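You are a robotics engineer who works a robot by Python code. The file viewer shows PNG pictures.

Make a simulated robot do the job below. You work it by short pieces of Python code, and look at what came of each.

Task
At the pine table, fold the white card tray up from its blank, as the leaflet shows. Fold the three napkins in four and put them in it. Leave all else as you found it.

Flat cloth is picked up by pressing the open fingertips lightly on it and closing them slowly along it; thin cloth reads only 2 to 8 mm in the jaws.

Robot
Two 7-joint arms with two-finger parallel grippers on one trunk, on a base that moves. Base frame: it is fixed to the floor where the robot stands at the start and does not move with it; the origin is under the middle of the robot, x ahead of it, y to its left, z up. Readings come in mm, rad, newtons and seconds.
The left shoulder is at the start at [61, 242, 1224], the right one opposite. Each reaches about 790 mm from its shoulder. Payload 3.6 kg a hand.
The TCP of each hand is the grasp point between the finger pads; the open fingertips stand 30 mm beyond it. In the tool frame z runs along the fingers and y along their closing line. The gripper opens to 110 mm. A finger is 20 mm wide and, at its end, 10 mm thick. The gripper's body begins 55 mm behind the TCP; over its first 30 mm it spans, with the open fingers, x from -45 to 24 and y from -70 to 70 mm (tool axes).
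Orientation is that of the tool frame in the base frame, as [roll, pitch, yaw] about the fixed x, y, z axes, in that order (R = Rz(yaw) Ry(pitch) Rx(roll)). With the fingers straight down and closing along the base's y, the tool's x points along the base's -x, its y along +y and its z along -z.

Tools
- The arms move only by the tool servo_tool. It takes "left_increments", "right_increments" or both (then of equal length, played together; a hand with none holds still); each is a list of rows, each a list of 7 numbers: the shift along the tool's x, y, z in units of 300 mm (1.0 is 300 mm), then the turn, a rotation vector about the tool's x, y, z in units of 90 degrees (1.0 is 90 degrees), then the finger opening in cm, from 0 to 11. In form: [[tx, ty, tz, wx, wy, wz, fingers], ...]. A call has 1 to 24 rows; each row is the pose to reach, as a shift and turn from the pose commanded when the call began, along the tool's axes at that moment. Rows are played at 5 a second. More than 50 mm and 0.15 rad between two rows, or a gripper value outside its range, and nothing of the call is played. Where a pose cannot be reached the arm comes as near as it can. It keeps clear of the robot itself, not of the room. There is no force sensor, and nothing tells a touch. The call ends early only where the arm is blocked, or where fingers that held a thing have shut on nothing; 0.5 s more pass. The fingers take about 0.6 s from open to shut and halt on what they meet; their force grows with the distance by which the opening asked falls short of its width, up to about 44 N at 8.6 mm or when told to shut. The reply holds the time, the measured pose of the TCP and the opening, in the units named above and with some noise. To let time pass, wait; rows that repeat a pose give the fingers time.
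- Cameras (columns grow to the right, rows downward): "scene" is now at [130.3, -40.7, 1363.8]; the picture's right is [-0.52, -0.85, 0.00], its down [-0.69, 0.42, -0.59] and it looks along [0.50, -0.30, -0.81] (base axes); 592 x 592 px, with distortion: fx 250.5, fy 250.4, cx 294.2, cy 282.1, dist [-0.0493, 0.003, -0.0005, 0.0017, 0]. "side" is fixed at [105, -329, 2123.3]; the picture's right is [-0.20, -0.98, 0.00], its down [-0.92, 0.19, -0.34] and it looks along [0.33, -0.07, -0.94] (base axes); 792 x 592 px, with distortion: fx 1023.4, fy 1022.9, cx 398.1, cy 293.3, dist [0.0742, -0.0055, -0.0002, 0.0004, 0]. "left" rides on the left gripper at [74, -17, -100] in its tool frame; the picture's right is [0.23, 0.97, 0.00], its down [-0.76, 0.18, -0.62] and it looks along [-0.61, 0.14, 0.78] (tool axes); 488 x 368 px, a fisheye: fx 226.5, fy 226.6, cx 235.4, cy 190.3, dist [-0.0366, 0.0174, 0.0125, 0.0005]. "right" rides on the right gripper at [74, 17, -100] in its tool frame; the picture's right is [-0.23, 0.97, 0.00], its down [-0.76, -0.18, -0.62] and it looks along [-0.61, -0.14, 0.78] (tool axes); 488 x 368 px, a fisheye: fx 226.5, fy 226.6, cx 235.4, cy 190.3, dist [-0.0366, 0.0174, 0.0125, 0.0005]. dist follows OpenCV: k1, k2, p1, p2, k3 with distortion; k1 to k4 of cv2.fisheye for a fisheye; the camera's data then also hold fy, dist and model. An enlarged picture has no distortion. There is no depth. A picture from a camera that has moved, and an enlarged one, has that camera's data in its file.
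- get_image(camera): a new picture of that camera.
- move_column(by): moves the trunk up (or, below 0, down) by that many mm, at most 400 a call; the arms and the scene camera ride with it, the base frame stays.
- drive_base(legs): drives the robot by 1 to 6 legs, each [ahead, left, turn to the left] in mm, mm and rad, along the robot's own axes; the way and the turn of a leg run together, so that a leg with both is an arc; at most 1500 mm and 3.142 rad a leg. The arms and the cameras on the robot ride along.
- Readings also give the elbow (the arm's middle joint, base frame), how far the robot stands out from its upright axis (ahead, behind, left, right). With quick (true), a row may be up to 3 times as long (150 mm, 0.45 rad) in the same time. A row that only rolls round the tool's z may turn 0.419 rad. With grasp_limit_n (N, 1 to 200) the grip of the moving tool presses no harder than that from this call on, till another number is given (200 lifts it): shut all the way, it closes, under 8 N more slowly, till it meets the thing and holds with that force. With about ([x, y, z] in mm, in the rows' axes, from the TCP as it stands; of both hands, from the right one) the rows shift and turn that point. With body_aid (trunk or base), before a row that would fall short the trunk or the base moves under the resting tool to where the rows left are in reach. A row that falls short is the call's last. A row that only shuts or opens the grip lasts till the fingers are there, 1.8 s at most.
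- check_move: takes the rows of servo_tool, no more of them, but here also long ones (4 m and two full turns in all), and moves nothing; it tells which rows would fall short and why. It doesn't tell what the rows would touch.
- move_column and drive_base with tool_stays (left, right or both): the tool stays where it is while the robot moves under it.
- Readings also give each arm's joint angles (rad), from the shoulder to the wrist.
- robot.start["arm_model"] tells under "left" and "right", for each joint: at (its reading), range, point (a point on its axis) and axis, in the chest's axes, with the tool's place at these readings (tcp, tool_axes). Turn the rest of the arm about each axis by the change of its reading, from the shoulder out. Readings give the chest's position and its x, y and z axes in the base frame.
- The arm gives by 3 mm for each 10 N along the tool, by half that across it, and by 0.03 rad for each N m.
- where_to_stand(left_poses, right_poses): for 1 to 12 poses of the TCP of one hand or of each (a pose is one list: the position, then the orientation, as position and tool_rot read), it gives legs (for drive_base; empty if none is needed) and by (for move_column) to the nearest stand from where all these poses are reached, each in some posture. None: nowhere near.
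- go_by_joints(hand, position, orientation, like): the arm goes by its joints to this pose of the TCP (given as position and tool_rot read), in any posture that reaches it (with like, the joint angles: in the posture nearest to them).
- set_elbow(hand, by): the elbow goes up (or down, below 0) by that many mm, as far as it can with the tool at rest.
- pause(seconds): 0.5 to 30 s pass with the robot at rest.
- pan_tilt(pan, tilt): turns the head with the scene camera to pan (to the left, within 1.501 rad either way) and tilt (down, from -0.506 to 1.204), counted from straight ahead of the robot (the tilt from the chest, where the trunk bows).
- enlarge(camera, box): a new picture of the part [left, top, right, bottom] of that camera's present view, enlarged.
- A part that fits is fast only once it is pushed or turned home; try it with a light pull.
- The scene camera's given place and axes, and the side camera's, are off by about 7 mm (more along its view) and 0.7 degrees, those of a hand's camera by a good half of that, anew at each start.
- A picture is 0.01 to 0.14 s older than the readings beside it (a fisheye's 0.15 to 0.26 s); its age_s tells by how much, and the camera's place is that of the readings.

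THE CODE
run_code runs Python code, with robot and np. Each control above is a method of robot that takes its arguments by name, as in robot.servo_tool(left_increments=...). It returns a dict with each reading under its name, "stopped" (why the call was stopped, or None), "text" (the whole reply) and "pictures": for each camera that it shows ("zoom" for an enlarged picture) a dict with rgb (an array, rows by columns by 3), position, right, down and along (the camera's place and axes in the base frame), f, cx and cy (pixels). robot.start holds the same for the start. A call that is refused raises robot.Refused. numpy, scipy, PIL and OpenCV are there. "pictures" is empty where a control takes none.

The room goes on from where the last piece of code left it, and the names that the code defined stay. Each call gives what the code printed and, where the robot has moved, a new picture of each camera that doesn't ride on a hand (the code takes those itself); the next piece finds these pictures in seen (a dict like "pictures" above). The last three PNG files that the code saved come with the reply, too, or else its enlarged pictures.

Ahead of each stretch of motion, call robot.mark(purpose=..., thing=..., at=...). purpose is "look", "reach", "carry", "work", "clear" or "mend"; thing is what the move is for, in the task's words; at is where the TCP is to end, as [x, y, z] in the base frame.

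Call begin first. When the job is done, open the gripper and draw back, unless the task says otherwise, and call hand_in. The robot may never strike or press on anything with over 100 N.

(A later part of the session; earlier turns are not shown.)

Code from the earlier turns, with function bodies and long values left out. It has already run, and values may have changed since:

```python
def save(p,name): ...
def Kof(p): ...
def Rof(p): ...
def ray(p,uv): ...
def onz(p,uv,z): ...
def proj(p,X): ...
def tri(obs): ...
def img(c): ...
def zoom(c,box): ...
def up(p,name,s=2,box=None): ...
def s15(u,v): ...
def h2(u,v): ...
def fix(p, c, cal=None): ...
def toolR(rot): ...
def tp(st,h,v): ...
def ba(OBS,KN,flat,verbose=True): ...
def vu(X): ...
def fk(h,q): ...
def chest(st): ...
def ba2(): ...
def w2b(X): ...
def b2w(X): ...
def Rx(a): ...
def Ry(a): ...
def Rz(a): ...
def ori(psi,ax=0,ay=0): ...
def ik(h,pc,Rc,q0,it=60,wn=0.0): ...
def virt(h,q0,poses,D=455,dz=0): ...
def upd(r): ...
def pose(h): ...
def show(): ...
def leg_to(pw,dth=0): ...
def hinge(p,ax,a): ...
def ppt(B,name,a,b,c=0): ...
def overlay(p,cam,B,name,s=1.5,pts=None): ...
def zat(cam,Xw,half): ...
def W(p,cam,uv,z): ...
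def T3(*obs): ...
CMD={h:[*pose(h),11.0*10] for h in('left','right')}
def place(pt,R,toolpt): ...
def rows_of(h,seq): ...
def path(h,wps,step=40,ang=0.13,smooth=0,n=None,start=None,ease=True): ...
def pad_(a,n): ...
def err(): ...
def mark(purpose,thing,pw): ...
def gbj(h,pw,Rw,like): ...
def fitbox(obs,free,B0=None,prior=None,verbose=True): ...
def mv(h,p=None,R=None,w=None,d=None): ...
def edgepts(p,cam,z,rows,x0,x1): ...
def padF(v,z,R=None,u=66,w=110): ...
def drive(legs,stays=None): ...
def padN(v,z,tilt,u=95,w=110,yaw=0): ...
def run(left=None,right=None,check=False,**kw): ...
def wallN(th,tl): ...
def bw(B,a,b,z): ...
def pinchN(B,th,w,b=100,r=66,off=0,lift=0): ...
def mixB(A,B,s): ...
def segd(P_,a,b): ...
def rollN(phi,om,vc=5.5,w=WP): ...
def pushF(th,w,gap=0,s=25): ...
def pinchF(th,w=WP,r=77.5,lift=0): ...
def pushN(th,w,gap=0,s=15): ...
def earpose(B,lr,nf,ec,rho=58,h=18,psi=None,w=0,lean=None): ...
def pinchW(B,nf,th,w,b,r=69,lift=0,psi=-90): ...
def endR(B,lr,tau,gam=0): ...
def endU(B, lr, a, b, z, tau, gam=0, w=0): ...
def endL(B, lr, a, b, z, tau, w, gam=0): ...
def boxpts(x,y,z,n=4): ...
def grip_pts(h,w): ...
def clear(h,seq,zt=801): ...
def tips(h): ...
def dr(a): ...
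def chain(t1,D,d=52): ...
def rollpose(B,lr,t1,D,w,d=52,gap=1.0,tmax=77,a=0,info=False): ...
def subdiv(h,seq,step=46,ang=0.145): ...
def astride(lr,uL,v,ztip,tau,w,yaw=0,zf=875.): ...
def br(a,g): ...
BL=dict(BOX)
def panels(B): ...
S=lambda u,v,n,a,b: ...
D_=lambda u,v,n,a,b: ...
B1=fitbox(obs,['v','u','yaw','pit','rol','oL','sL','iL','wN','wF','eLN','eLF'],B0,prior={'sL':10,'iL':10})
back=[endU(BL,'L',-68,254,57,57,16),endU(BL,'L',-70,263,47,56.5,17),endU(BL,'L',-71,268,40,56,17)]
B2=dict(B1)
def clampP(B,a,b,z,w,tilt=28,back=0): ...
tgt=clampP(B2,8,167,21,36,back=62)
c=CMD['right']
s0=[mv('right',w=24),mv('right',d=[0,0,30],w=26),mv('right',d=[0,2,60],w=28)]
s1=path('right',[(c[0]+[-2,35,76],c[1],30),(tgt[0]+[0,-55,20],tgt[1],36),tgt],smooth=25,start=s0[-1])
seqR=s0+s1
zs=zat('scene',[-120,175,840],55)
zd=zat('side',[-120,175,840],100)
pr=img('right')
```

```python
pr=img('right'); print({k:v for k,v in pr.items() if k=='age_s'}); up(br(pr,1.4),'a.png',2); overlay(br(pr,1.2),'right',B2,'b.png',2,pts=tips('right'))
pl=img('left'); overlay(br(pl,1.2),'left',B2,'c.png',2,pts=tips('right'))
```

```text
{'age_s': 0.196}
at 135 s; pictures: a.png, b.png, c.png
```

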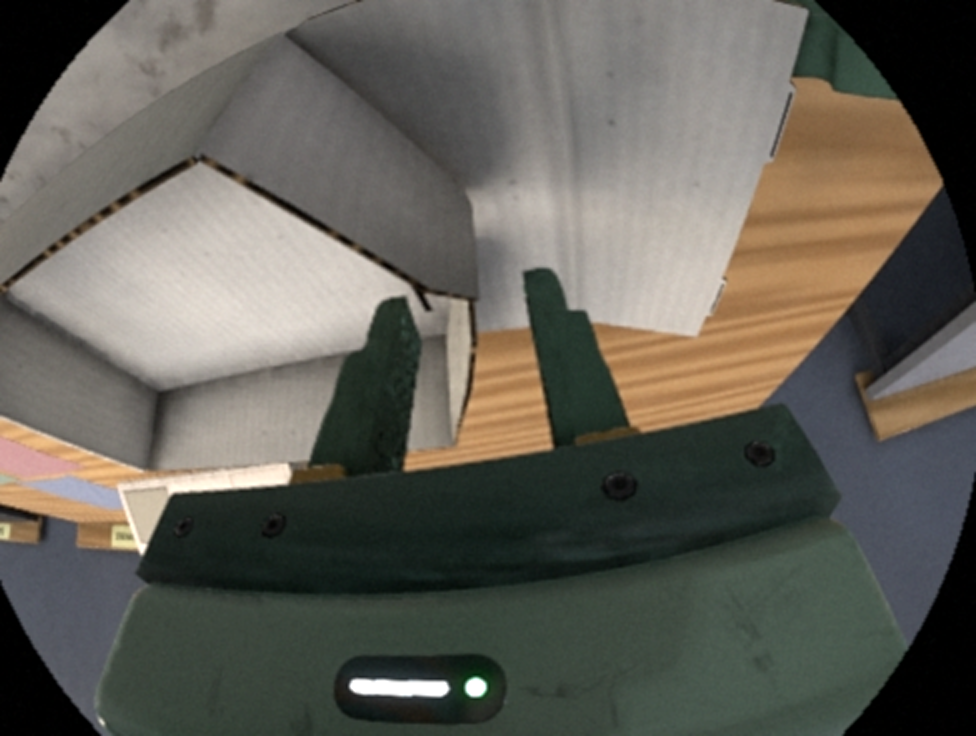

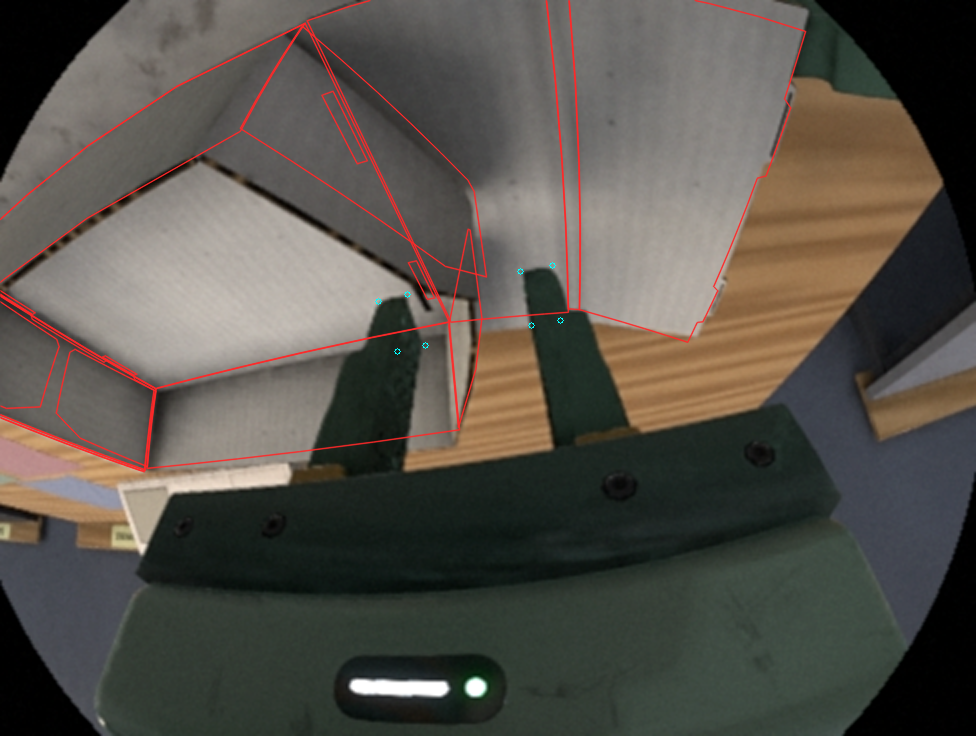

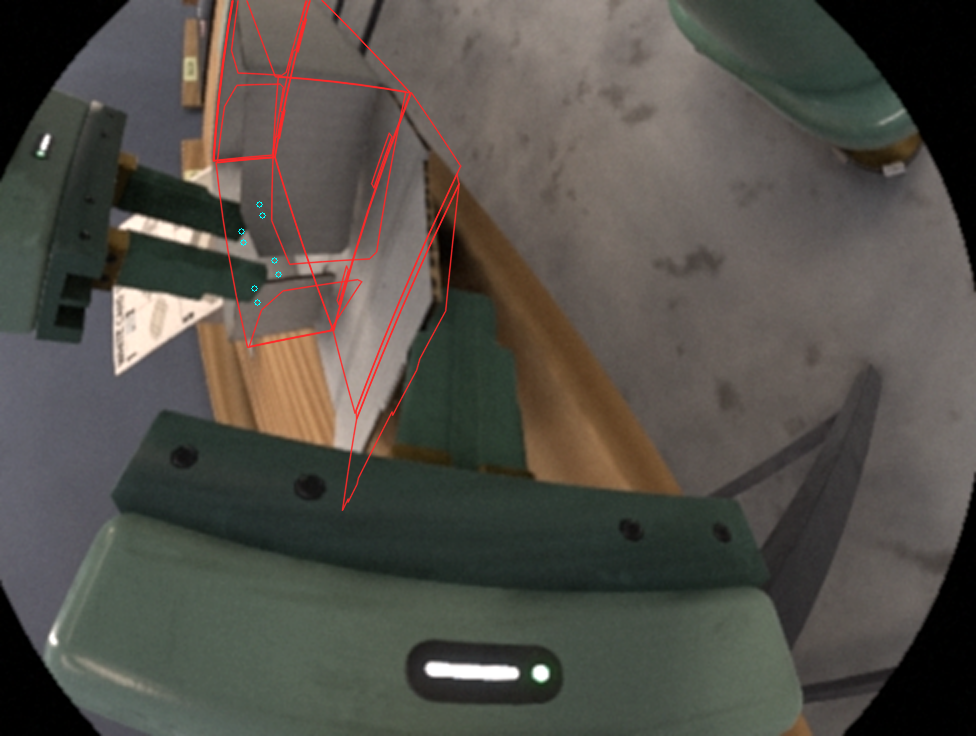

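```python
S=lambda u,v,n,a,b:(zs,'scene',s15(u,v),n,a,b); D_=lambda u,v,n,a,b:(zd,'side',s15(u,v),n,a,b); Rr_=lambda u,v,n,a,b:(pr,'right',h2(u,v),n,a,b)
o1=[D_(310,43,'iL',95.4,288.8),D_(567,101,'oL',102.6,211.8),D_(769,80,'wF',174,135.5),D_(578,362,'eLF',156,232),D_(613,412,'eLF',108.5,232),D_(783,254,'base',72.4,133.8),D_(762,369,'base',35.7,129.3),
S(631,73,'wF',174,135.5),S(524,703,'wN',-174,135.5),S(601,575,'base',-35.7,133.8),S(598,690,'base',-72.4,129.3),S(291,778,'oL',-102.6,211.8)]
B3=fitbox(o1,['v','u','yaw','pit','rol','oL','sL','iL','eLF'],B2,prior={'sL':5,'iL':5})
o2=[Rr_(200,162,'wN',-174,135.5),Rr_(474,297,'eLN',-156,232),Rr_(470,196,'eLN',-108.5,232),Rr_(454,445,'wF',174,135.5),Rr_(160,391,'base',102,-129),Rr_(698,335,'iL',95.4,288.8),Rr_(808,10,'iL',-95.4,288.8)]
B4=fitbox(o2,['v','u','z','yaw','eLN'],B3,prior={'yaw':1,'eLN':1})
for B in(B3,B4): print(ppt(B,'eLN',-156,232).round(1),ppt(B,'eLF',156,232).round(1),ppt(B,'base',0,135).round(1))
overlay(br(pr,1.2),'right',B4,'b.png',2,pts=tips('right')); overlay(br(pl,1.2),'left',B3,'c.png',2,pts=tips('right'))
```

```text
{'v': -116.99, 'u': -2.53, 'yaw': -0.95, 'pit': 2.54, 'rol': 0.33, 'oL': 3.15, 'sL': 8.29, 'iL': 8.61, 'eLF': 71.24} res [ 0.1 -0.2 -0.6  1.2 -0.1 -2.6  1.4 -0.5 -1.  -0.2 -0.   0.3 -0.5  0.6  0.3 -1.6 -2.1  0.9  1.4  1.   1.7  1.1  0.1 -0.6 -0.7 -0.7]
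{'v': -115.99, 'u': -1.09, 'z': 799.17, 'yaw': -0.12, 'eLN': 66.47} res [-1.6 -0.4  1.2 -0.5 -0.3  2.8  0.6 -1.8  1.4 -2.6 -1.5 -1.   0.9  0.9  0.8 -0.4]
[-128.9  167.9  872.4] [-101.8  160.5  871.5] [-114.8  132.1  813.1]
[-130.6  169.7  870.6] [-103.2  162.2  869.7] [-115.7  133.6  811.2]
at 135 s; pictures: b.png, c.png
```

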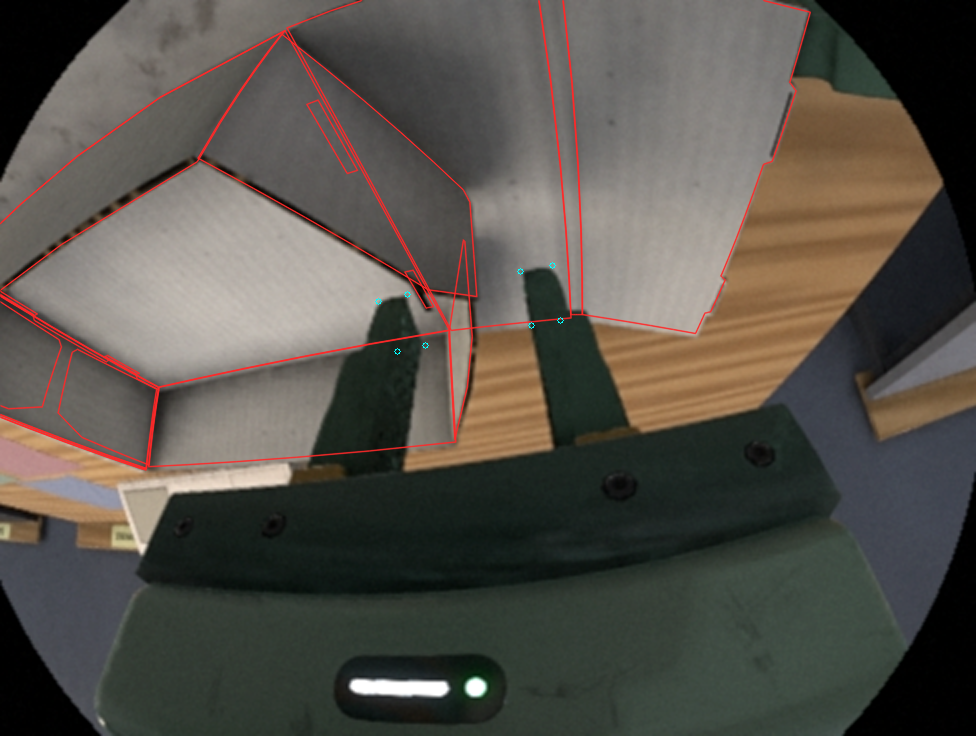

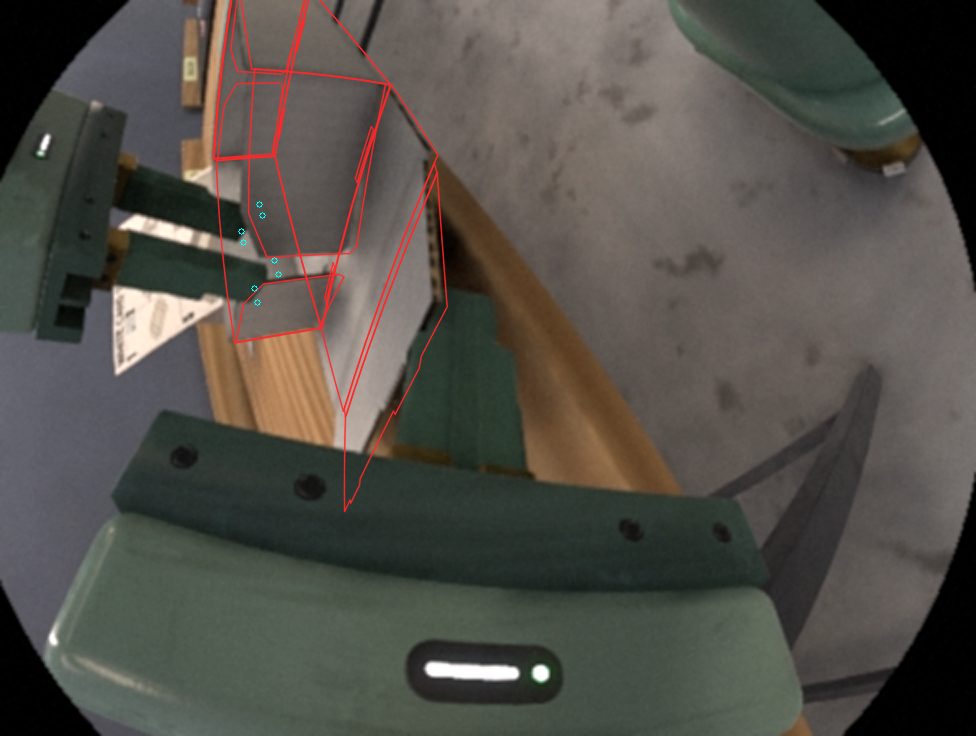

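```python
BR=dict(B4); BR.update(v=-117.3,u=-1.0,yaw=-0.6)
A0=8.5
seq=[clampP(BR,A0,166,32,36,back=28),clampP(BR,A0,166,32,35,back=6),clampP(BR,A0,166,32,24),clampP(BR,A0,163,31,17),clampP(BR,A0,156,28,14),clampP(BR,A0,148,25,12),clampP(BR,A0,141,22,9),clampP(BR,A0,135.5,21,6)]
mark('work','the two left ears: hold them in square',seq[-1][0])
run(right=seq,quiet=True); err()
pr=img('right'); up(br(pr,1.4),'a.png',2)
pl=img('left'); up(br(pl,1.4),'c.png',2)
zd=zat('side',[-120,150,840],110); up(br(zd,1.5),'b.png',1.5)
```

```text
left [-197.7  297.1  850.5] err [ 1.  -0.3  0.5] [ 0.13 -0.08 -0.28] w 0.0 q [ 0.07  1.3  -0.65  1.83  2.54 -0.76  0.03]
right [-122.2  134.7  848.6] err [-0.7  0.2  0.1] [-0.08  0.38 -0.03] w 5.9 q [ 1.09 -0.2  -1.63  1.34  1.08 -1.84  2.2 ]
at 137 s; pictures: scene, side, a.png, c.png, b.png
```

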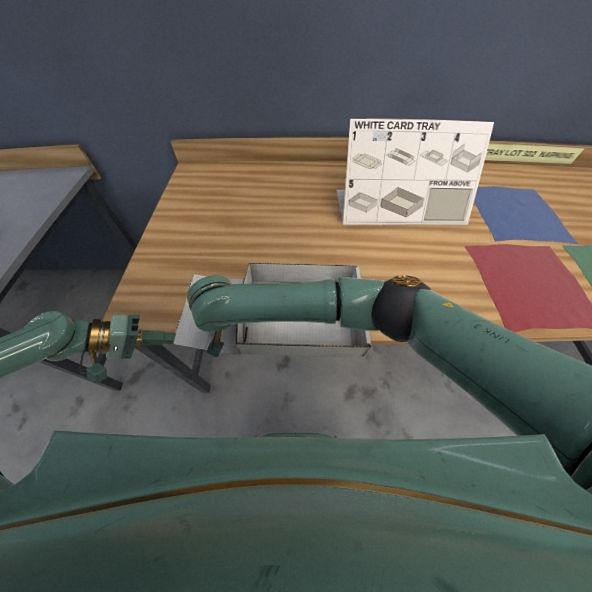

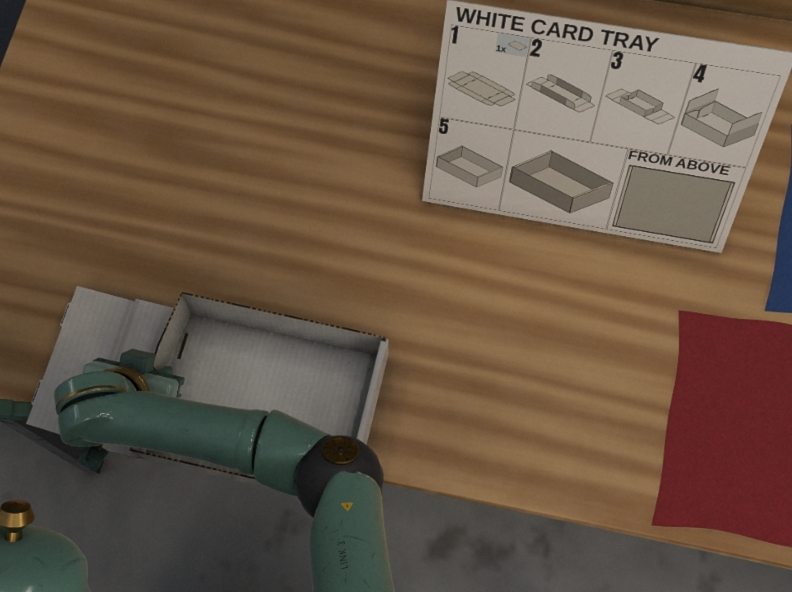

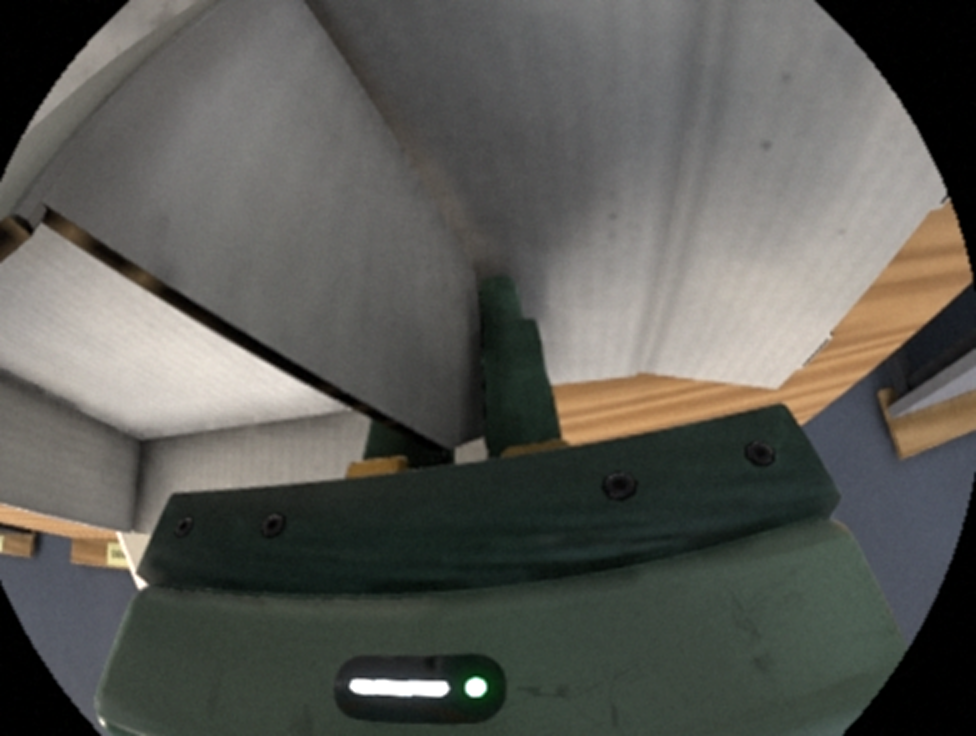

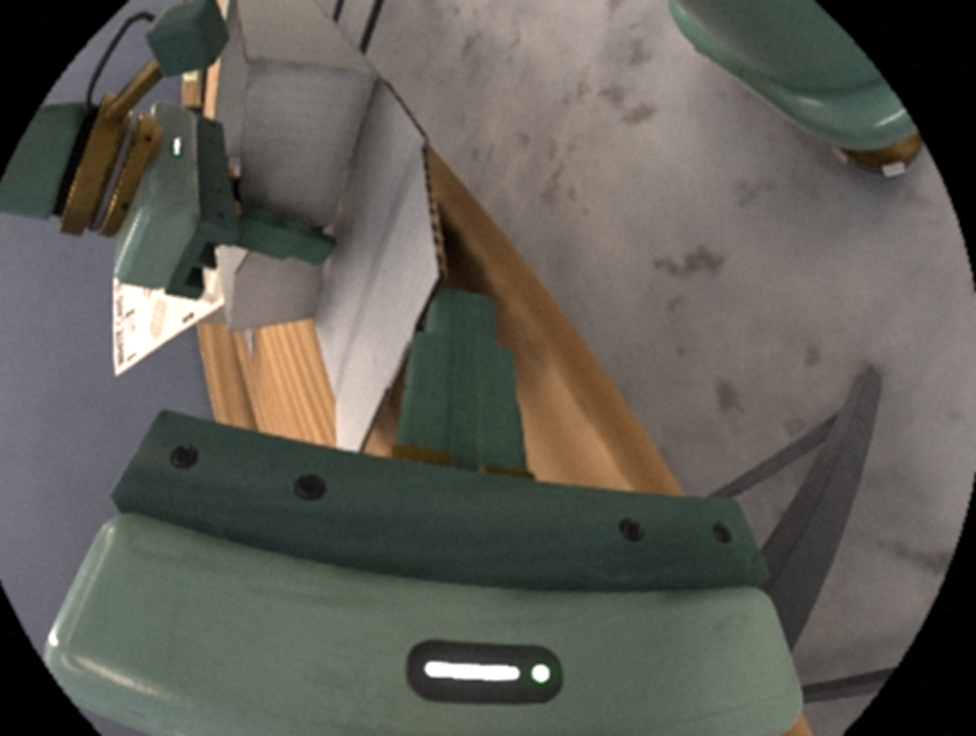

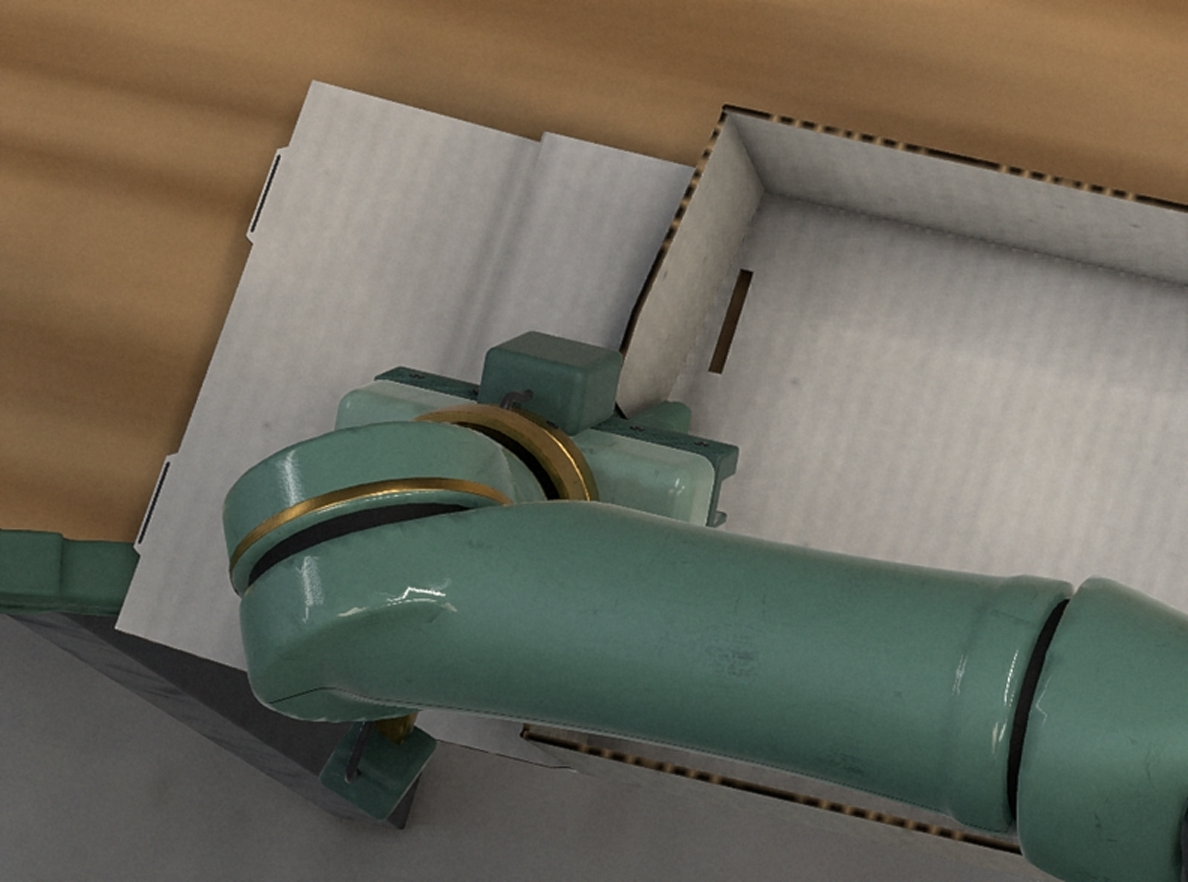

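```python
run(right=[clampP(BR,A0,135.5,21,0)],quiet=True,grasp_limit_n=18); err()
pr=img('right'); up(br(pr,1.4),'a.png',2)
pl=img('left'); up(br(pl,1.4),'c.png',2)
zd=zat('side',[-120,150,840],110); up(br(zd,1.5),'b.png',1.5)
```

```text
left [-197.9  297.   850.4] err [ 0.8 -0.4  0.4] [ 0.1   0.03 -0.28] w 0.0 q [ 0.07  1.3  -0.65  1.83  2.54 -0.76  0.03]
right [-122.   134.9  849. ] err [-0.6  0.3  0.5] [ 0.28 -0.14  0.11] w 2.6 q [ 1.09 -0.19 -1.63  1.34  1.07 -1.83  2.2 ]
at 137 s; pictures: scene, side, a.png, c.png, b.png
```

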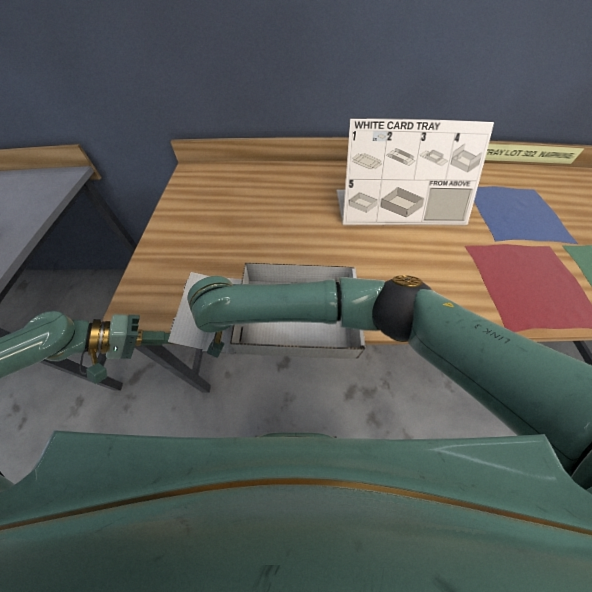

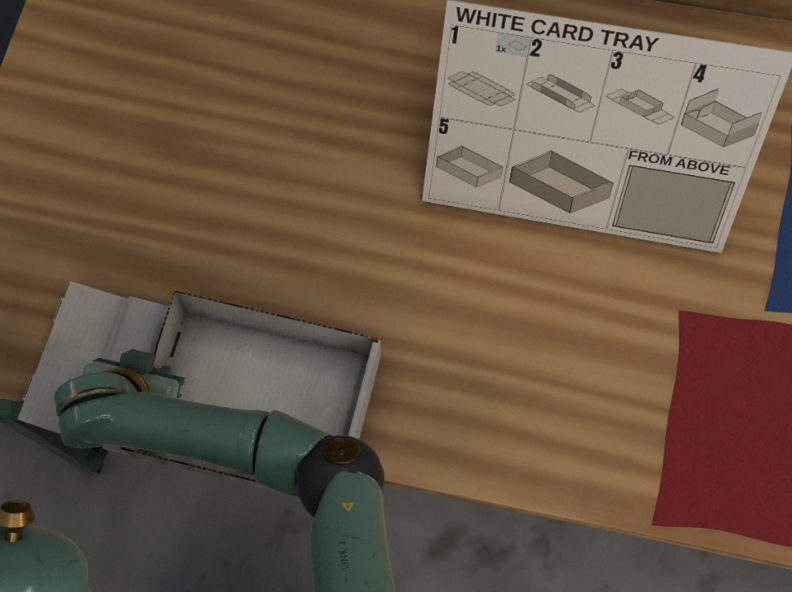

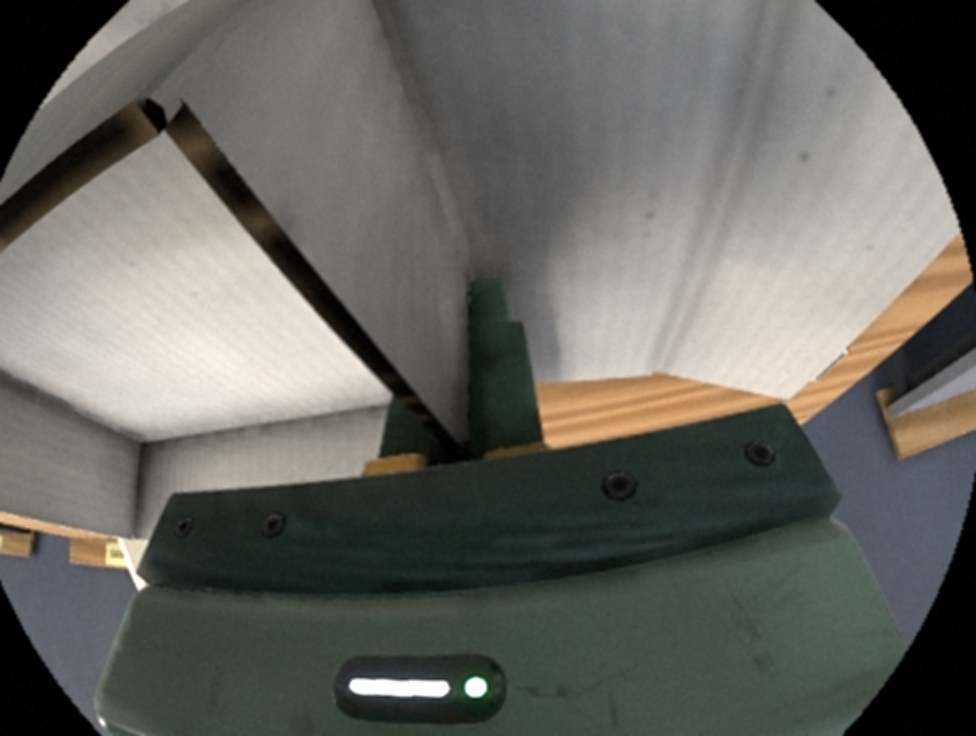

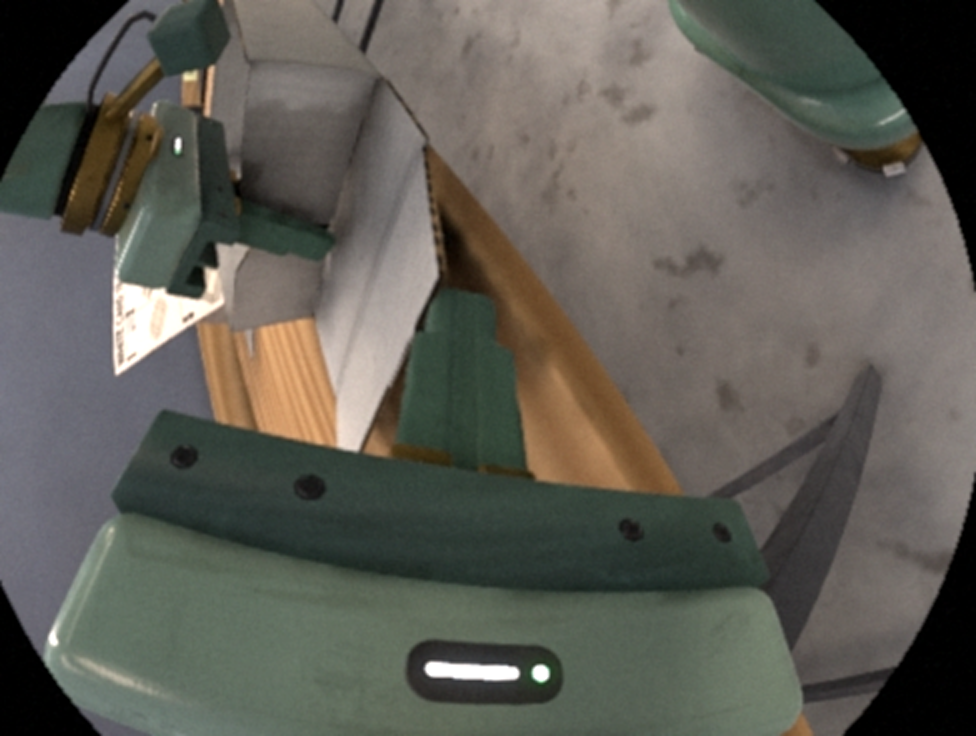

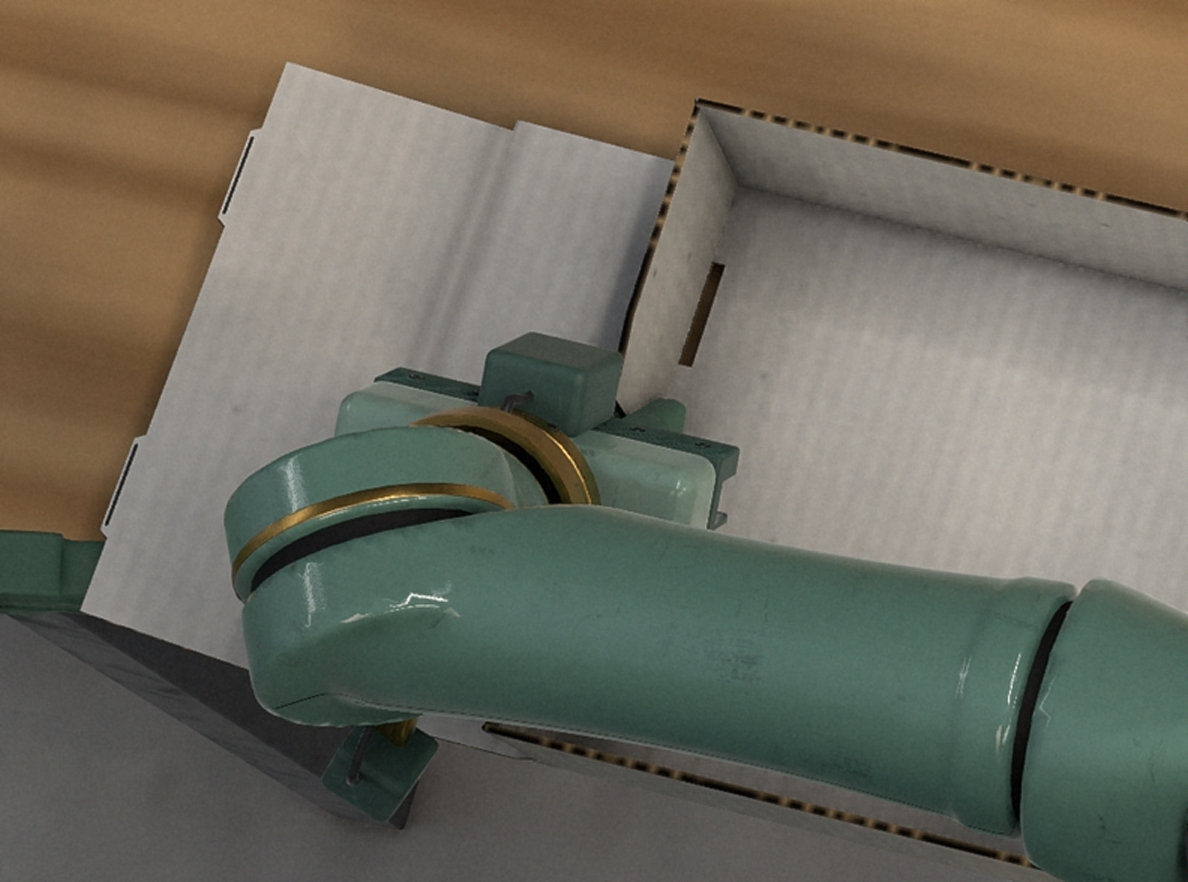

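```python
zs=zat('scene',[-120,100,840],100)
o1=[D_(288,63,'iL',95.4,288.8),D_(81,610,'iL',-95.4,288.8),D_(518,121,'oL',102.6,211.8),D_(699,105,'wF',174,135.5),D_(712,263,'base',72.4,133.8),D_(691,366,'base',35.7,129.3),D_(487,723,'wN',-174,135.5)]
o2=[Rr_(165,131,'wN',-174,135.5),Rr_(143,442,'base',102,-129),Rr_(786,398,'iL',95.4,288.8),Rr_(657,374,'oL',102.6,211.8)]
B5=dict(B3); B5.update(eLN=88,eLF=88)
B5=fitbox(o1+o2[1:],['v','u','yaw','pit','oL','sL','iL'],B5,prior={'sL':1,'iL':1})
overlay(zs,'scene',B5,'a.png',1.5); overlay(br(pr,1.2),'right',B5,'b.png',2,pts=tips('right'))
pl=img('left'); overlay(br(pl,1.2),'left',B5,'c.png',2,pts=tips('right'))
```

```text
{'v': -117.87, 'u': -1.27, 'yaw': -1.39, 'pit': 1.52, 'oL': 5.96, 'sL': 8.16, 'iL': 8.53} res [-2.   0.8 -0.4 -0.4 -1.2  0.6 -1.5 -2.7  0.3 -0.   0.6  1.   0.1  0.4  0.7 -4.7 -3.5  0.8 -6.8  0.1 -0.1 -0.1]
at 137 s; pictures: a.png, b.png, c.png
```

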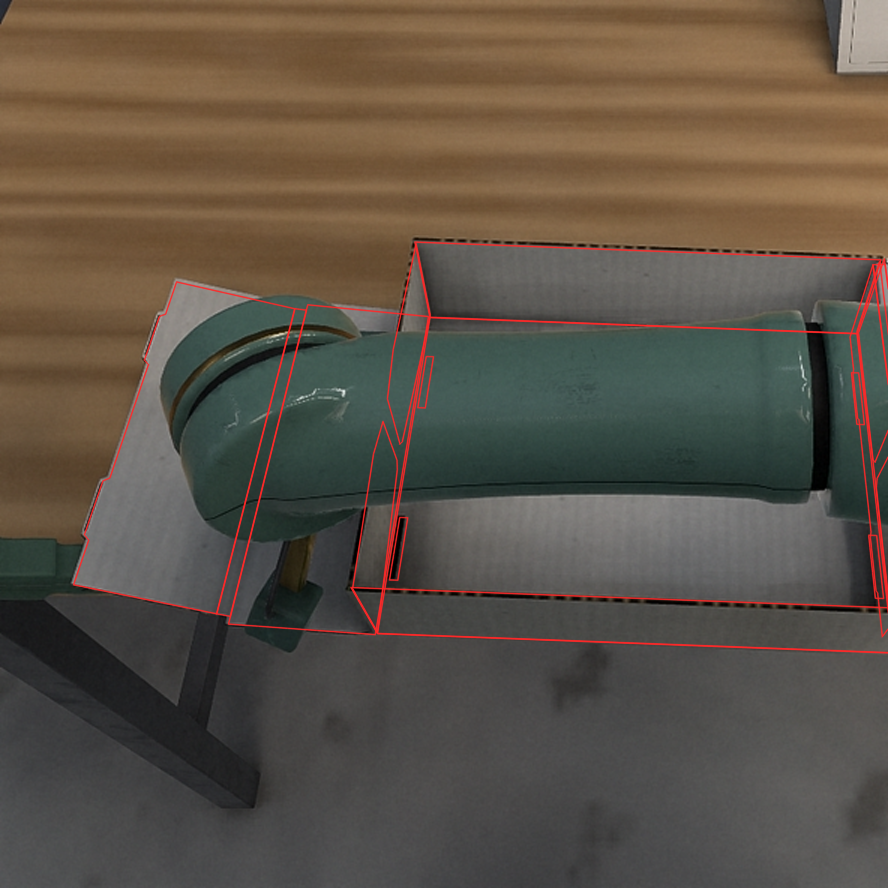

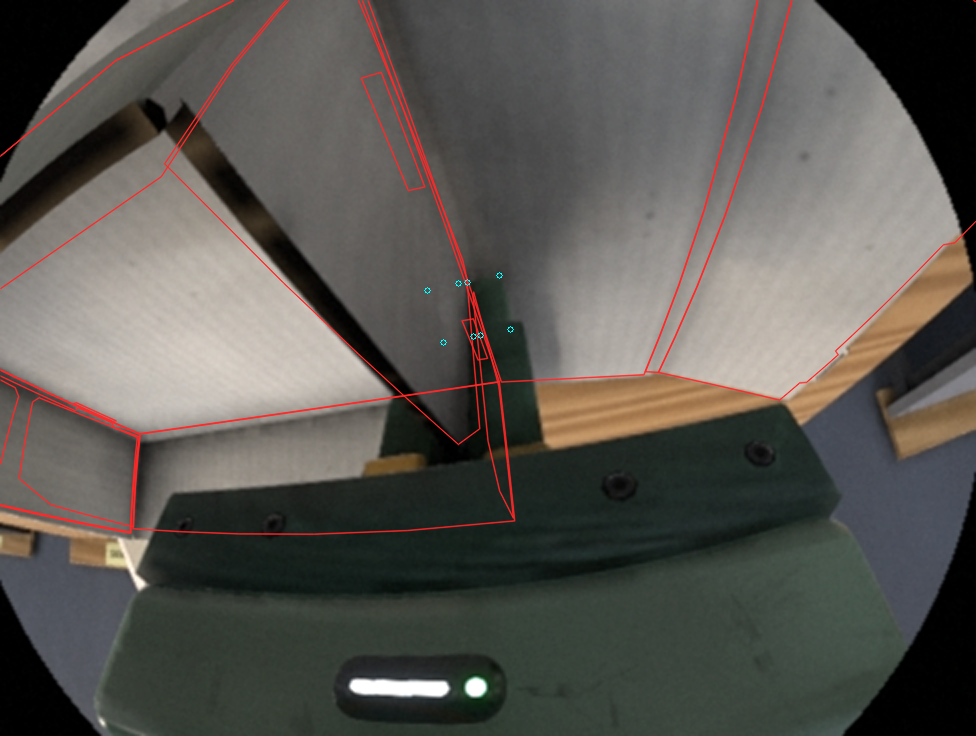

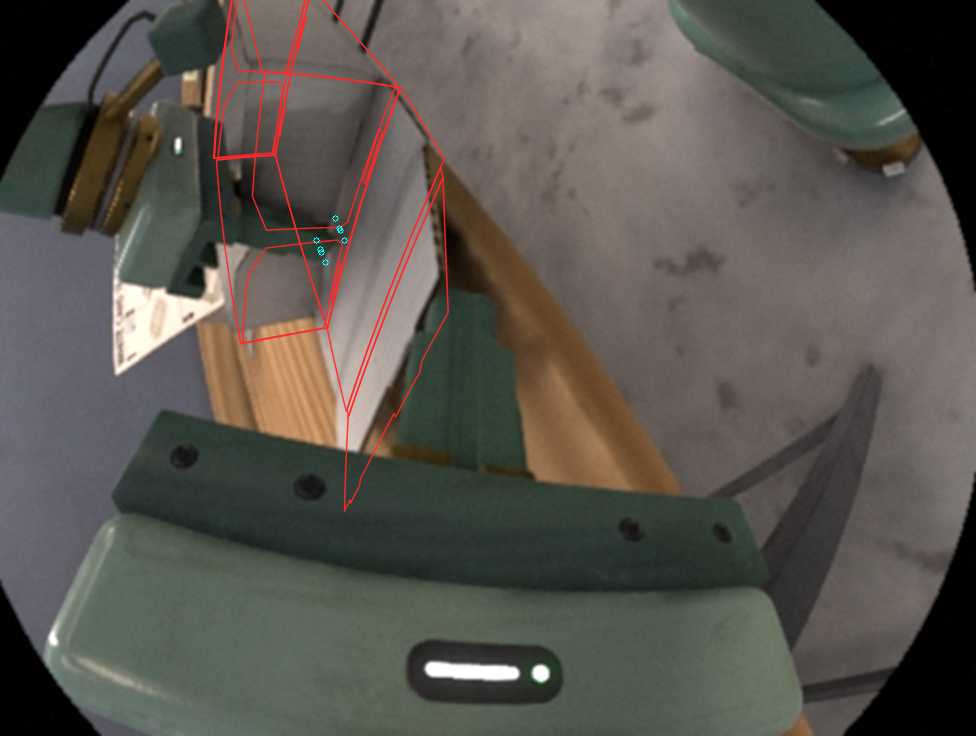

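```python
BL.update(v=-117.9,u=-0.3,yaw=-1.4,z=801.5)
K=[(-72,258,49,56.5,18),(-60,244,58,57,16),(-45,227,64,58,13),(-30,214,64,59,9),(-18,206,61,60,6)]
seq=[endU(BL,'L',*k) for k in K]; clear('left',seq)
sr=[mv('right',d=[0,0,-z]) for z in(2,4,6,7,7)]
mark('work','left end wall of the tray: raise it',seq[-1][0])
run(left=seq,right=sr,quiet=True); err()
B6=dict(B5); B6.update(pit=0,oL=38,sL=10,iL=10,u=-0.3)
zd=zat('side',[-120,170,840],110); overlay(br(zd,1.5),'side',B6,'b.png',1.5,pts=tips('left'))
pr=img('right'); overlay(br(pr,1.2),'right',B6,'a.png',2)
pl=img('left'); overlay(br(pl,1.2),'left',B6,'c.png',2)
```

```text
clearance to table (fingers, body): [(32, 33), (41, 41), (47, 45), (47, 43), (44, 38)]
left [-133.4  237.9  870.1] err [-0.   0.9  1.3] [ 0.03  0.   -0.66] w 0.0 q [ 0.47  1.02 -0.78  1.63  2.45 -1.16  0.31]
right [-119.6  131.6  841.2] err [ 1.9 -2.9 -0.3] [-0.34 -0.19 -0.45] w 3.6 q [ 1.08 -0.2  -1.64  1.32  1.06 -1.82  2.2 ]
at 139 s; pictures: scene, side, b.png, a.png, c.png
```

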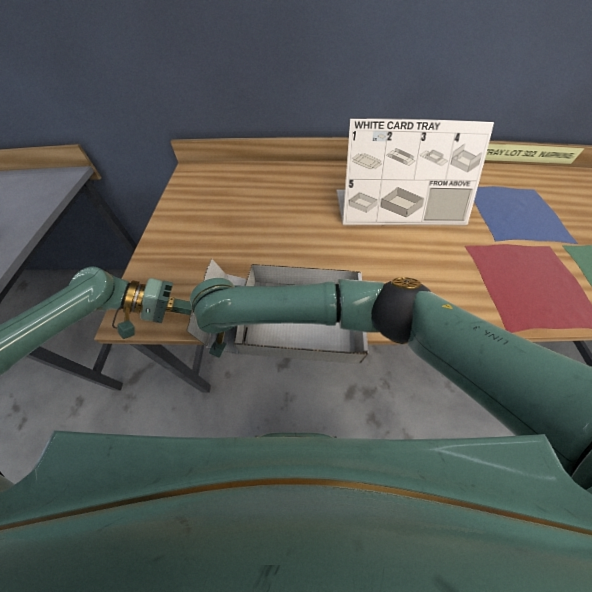

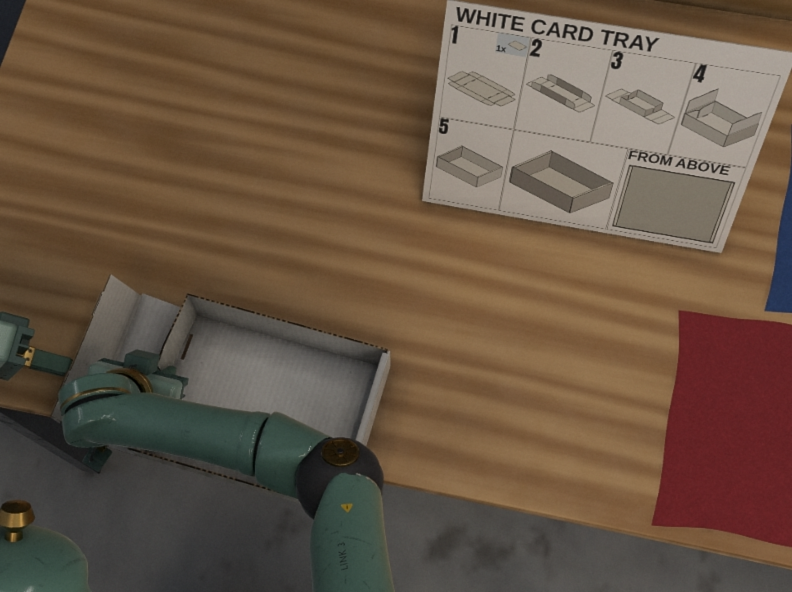

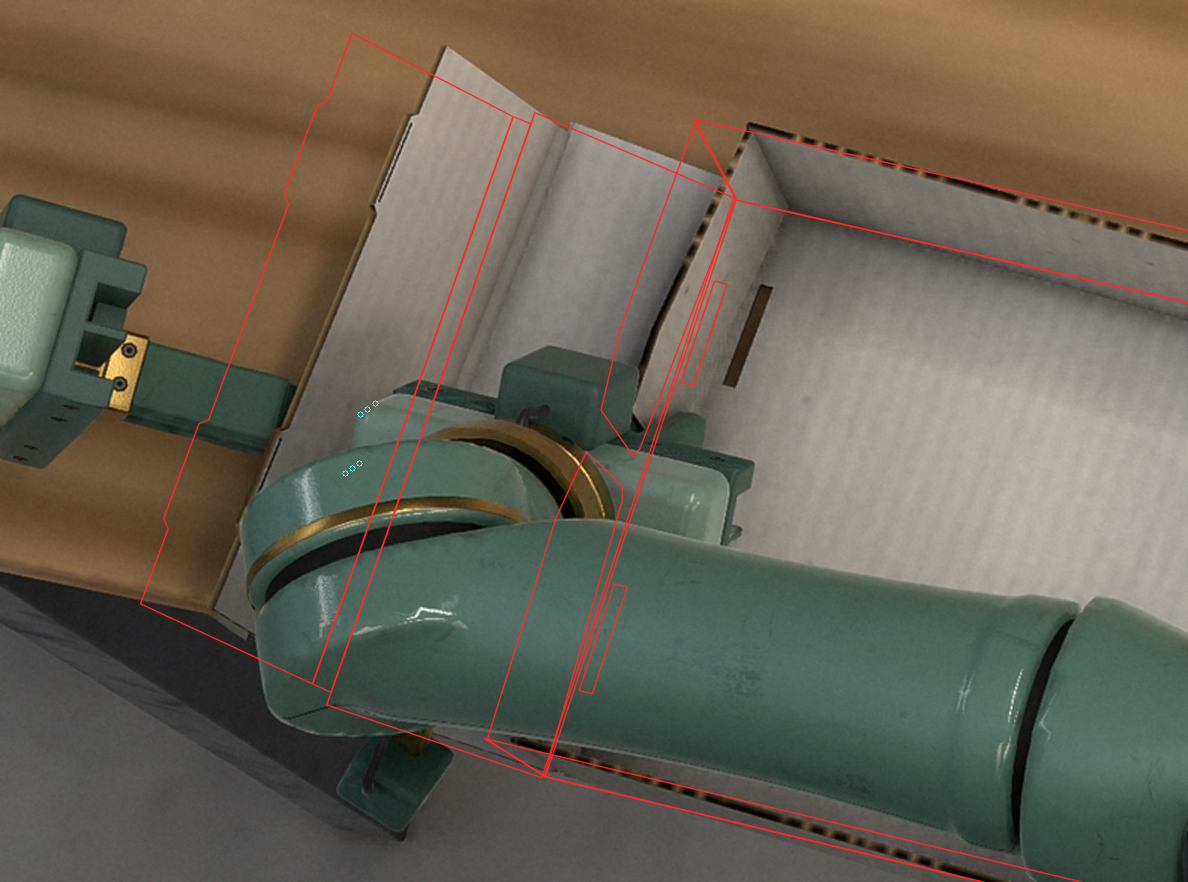

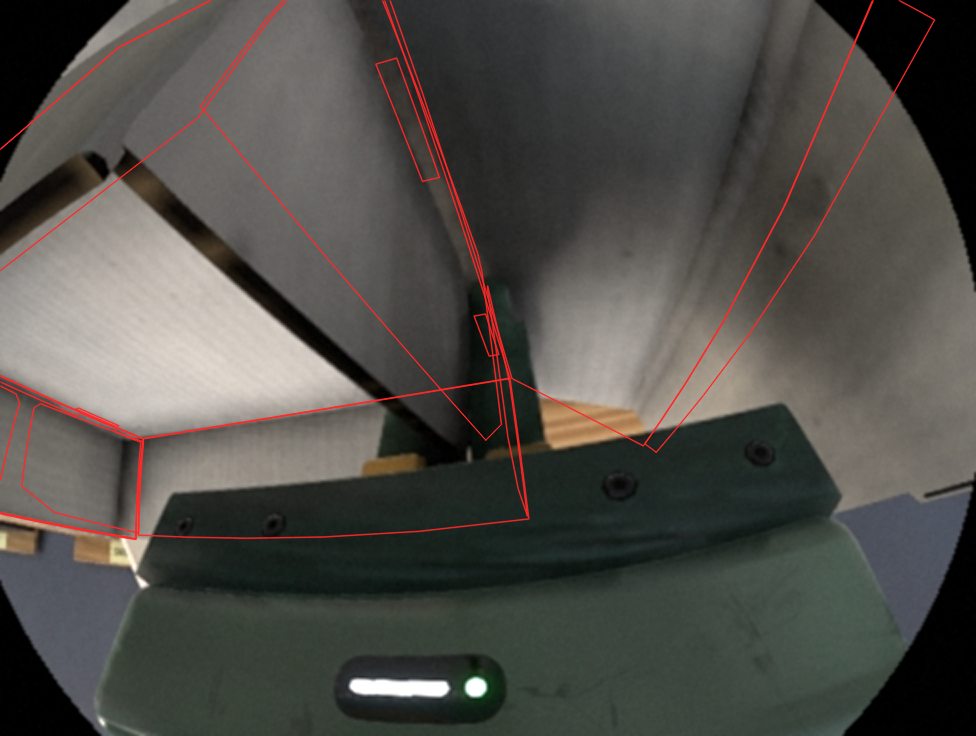

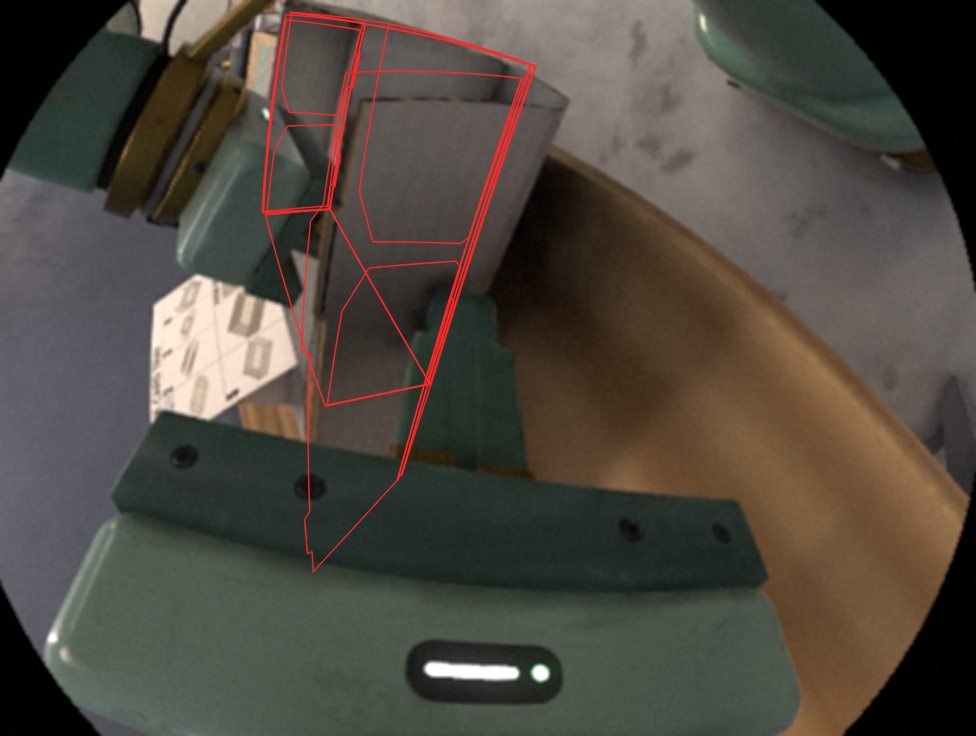

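```python
zs=zat('scene',[-120,100,840],100)
L_=lambda u,v,n,a,b:(pl,'left',h2(u,v),n,a,b)
o1=[D_(447,48,'iL',95.4,288.8),D_(215,611,'iL',-95.4,288.8),D_(571,124,'oL',102.6,211.8),D_(752,129,'wF',174,135.5),D_(760,285,'base',72.4,133.8),D_(737,387,'base',35.7,129.3),D_(514,738,'wN',-174,135.5),
L_(361,98,'iL',-95.4,288.8),L_(566,99,'oL',-102.6,211.8)]
B7=dict(B6); B7.update(u=-17,oL=25,sL=25,iL=25,pit=0.1)
B7=fitbox(o1,['v','u','yaw','pit','oL','sL','iL'],B7,prior={'sL':3,'iL':3,'pit':0.5})
B7['eLN']=B7['eLF']=82
overlay(br(zd,1.5),'side',B7,'b.png',1.5); overlay(br(pr,1.2),'right',B7,'a.png',2,pts=tips('right')); overlay(br(pl,1.2),'left',B7,'c.png',2)
T=panels(B7)['base'][0]; print(((tips('right')-T[:3,3])@T[:3,:3]).round(1)); print(((tips('left')-T[:3,3])@T[:3,:3]).round(1))
```

```text
{'v': -122.62, 'u': -14.03, 'yaw': -3.96, 'pit': 0.44, 'oL': 20.09, 'sL': 26.99, 'iL': 28.45} res [-0.2 -1.7  0.1 -3.3  1.6 -0.8 -1.8 -2.8  1.7  0.6  0.3  1.6  0.3  0.3  0.3 -3.8  3.1 -2.3  0.7  1.1  0.7]
[[ 15.9 144.9  16.4]
 [ 16.4 134.9  16.6]
 [ 15.7 148.5  16.4]
 [ 15.2 158.5  16.2]
 [ -1.6 143.9   6.9]
 [ -1.1 133.9   7. ]
 [ -1.8 147.5   6.8]
 [ -2.3 157.5   6.7]]
[[-15.  226.6  51.2]
 [-14.3 221.7  59.9]
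 [-15.  226.6  51.2]
 [-15.6 231.5  42.5]
 [-34.8 223.9  51.1]
 [-34.1 219.   59.8]
 [-34.8 223.9  51.1]
 [-35.4 228.8  42.4]]
at 139 s; pictures: b.png, a.png, c.png
```

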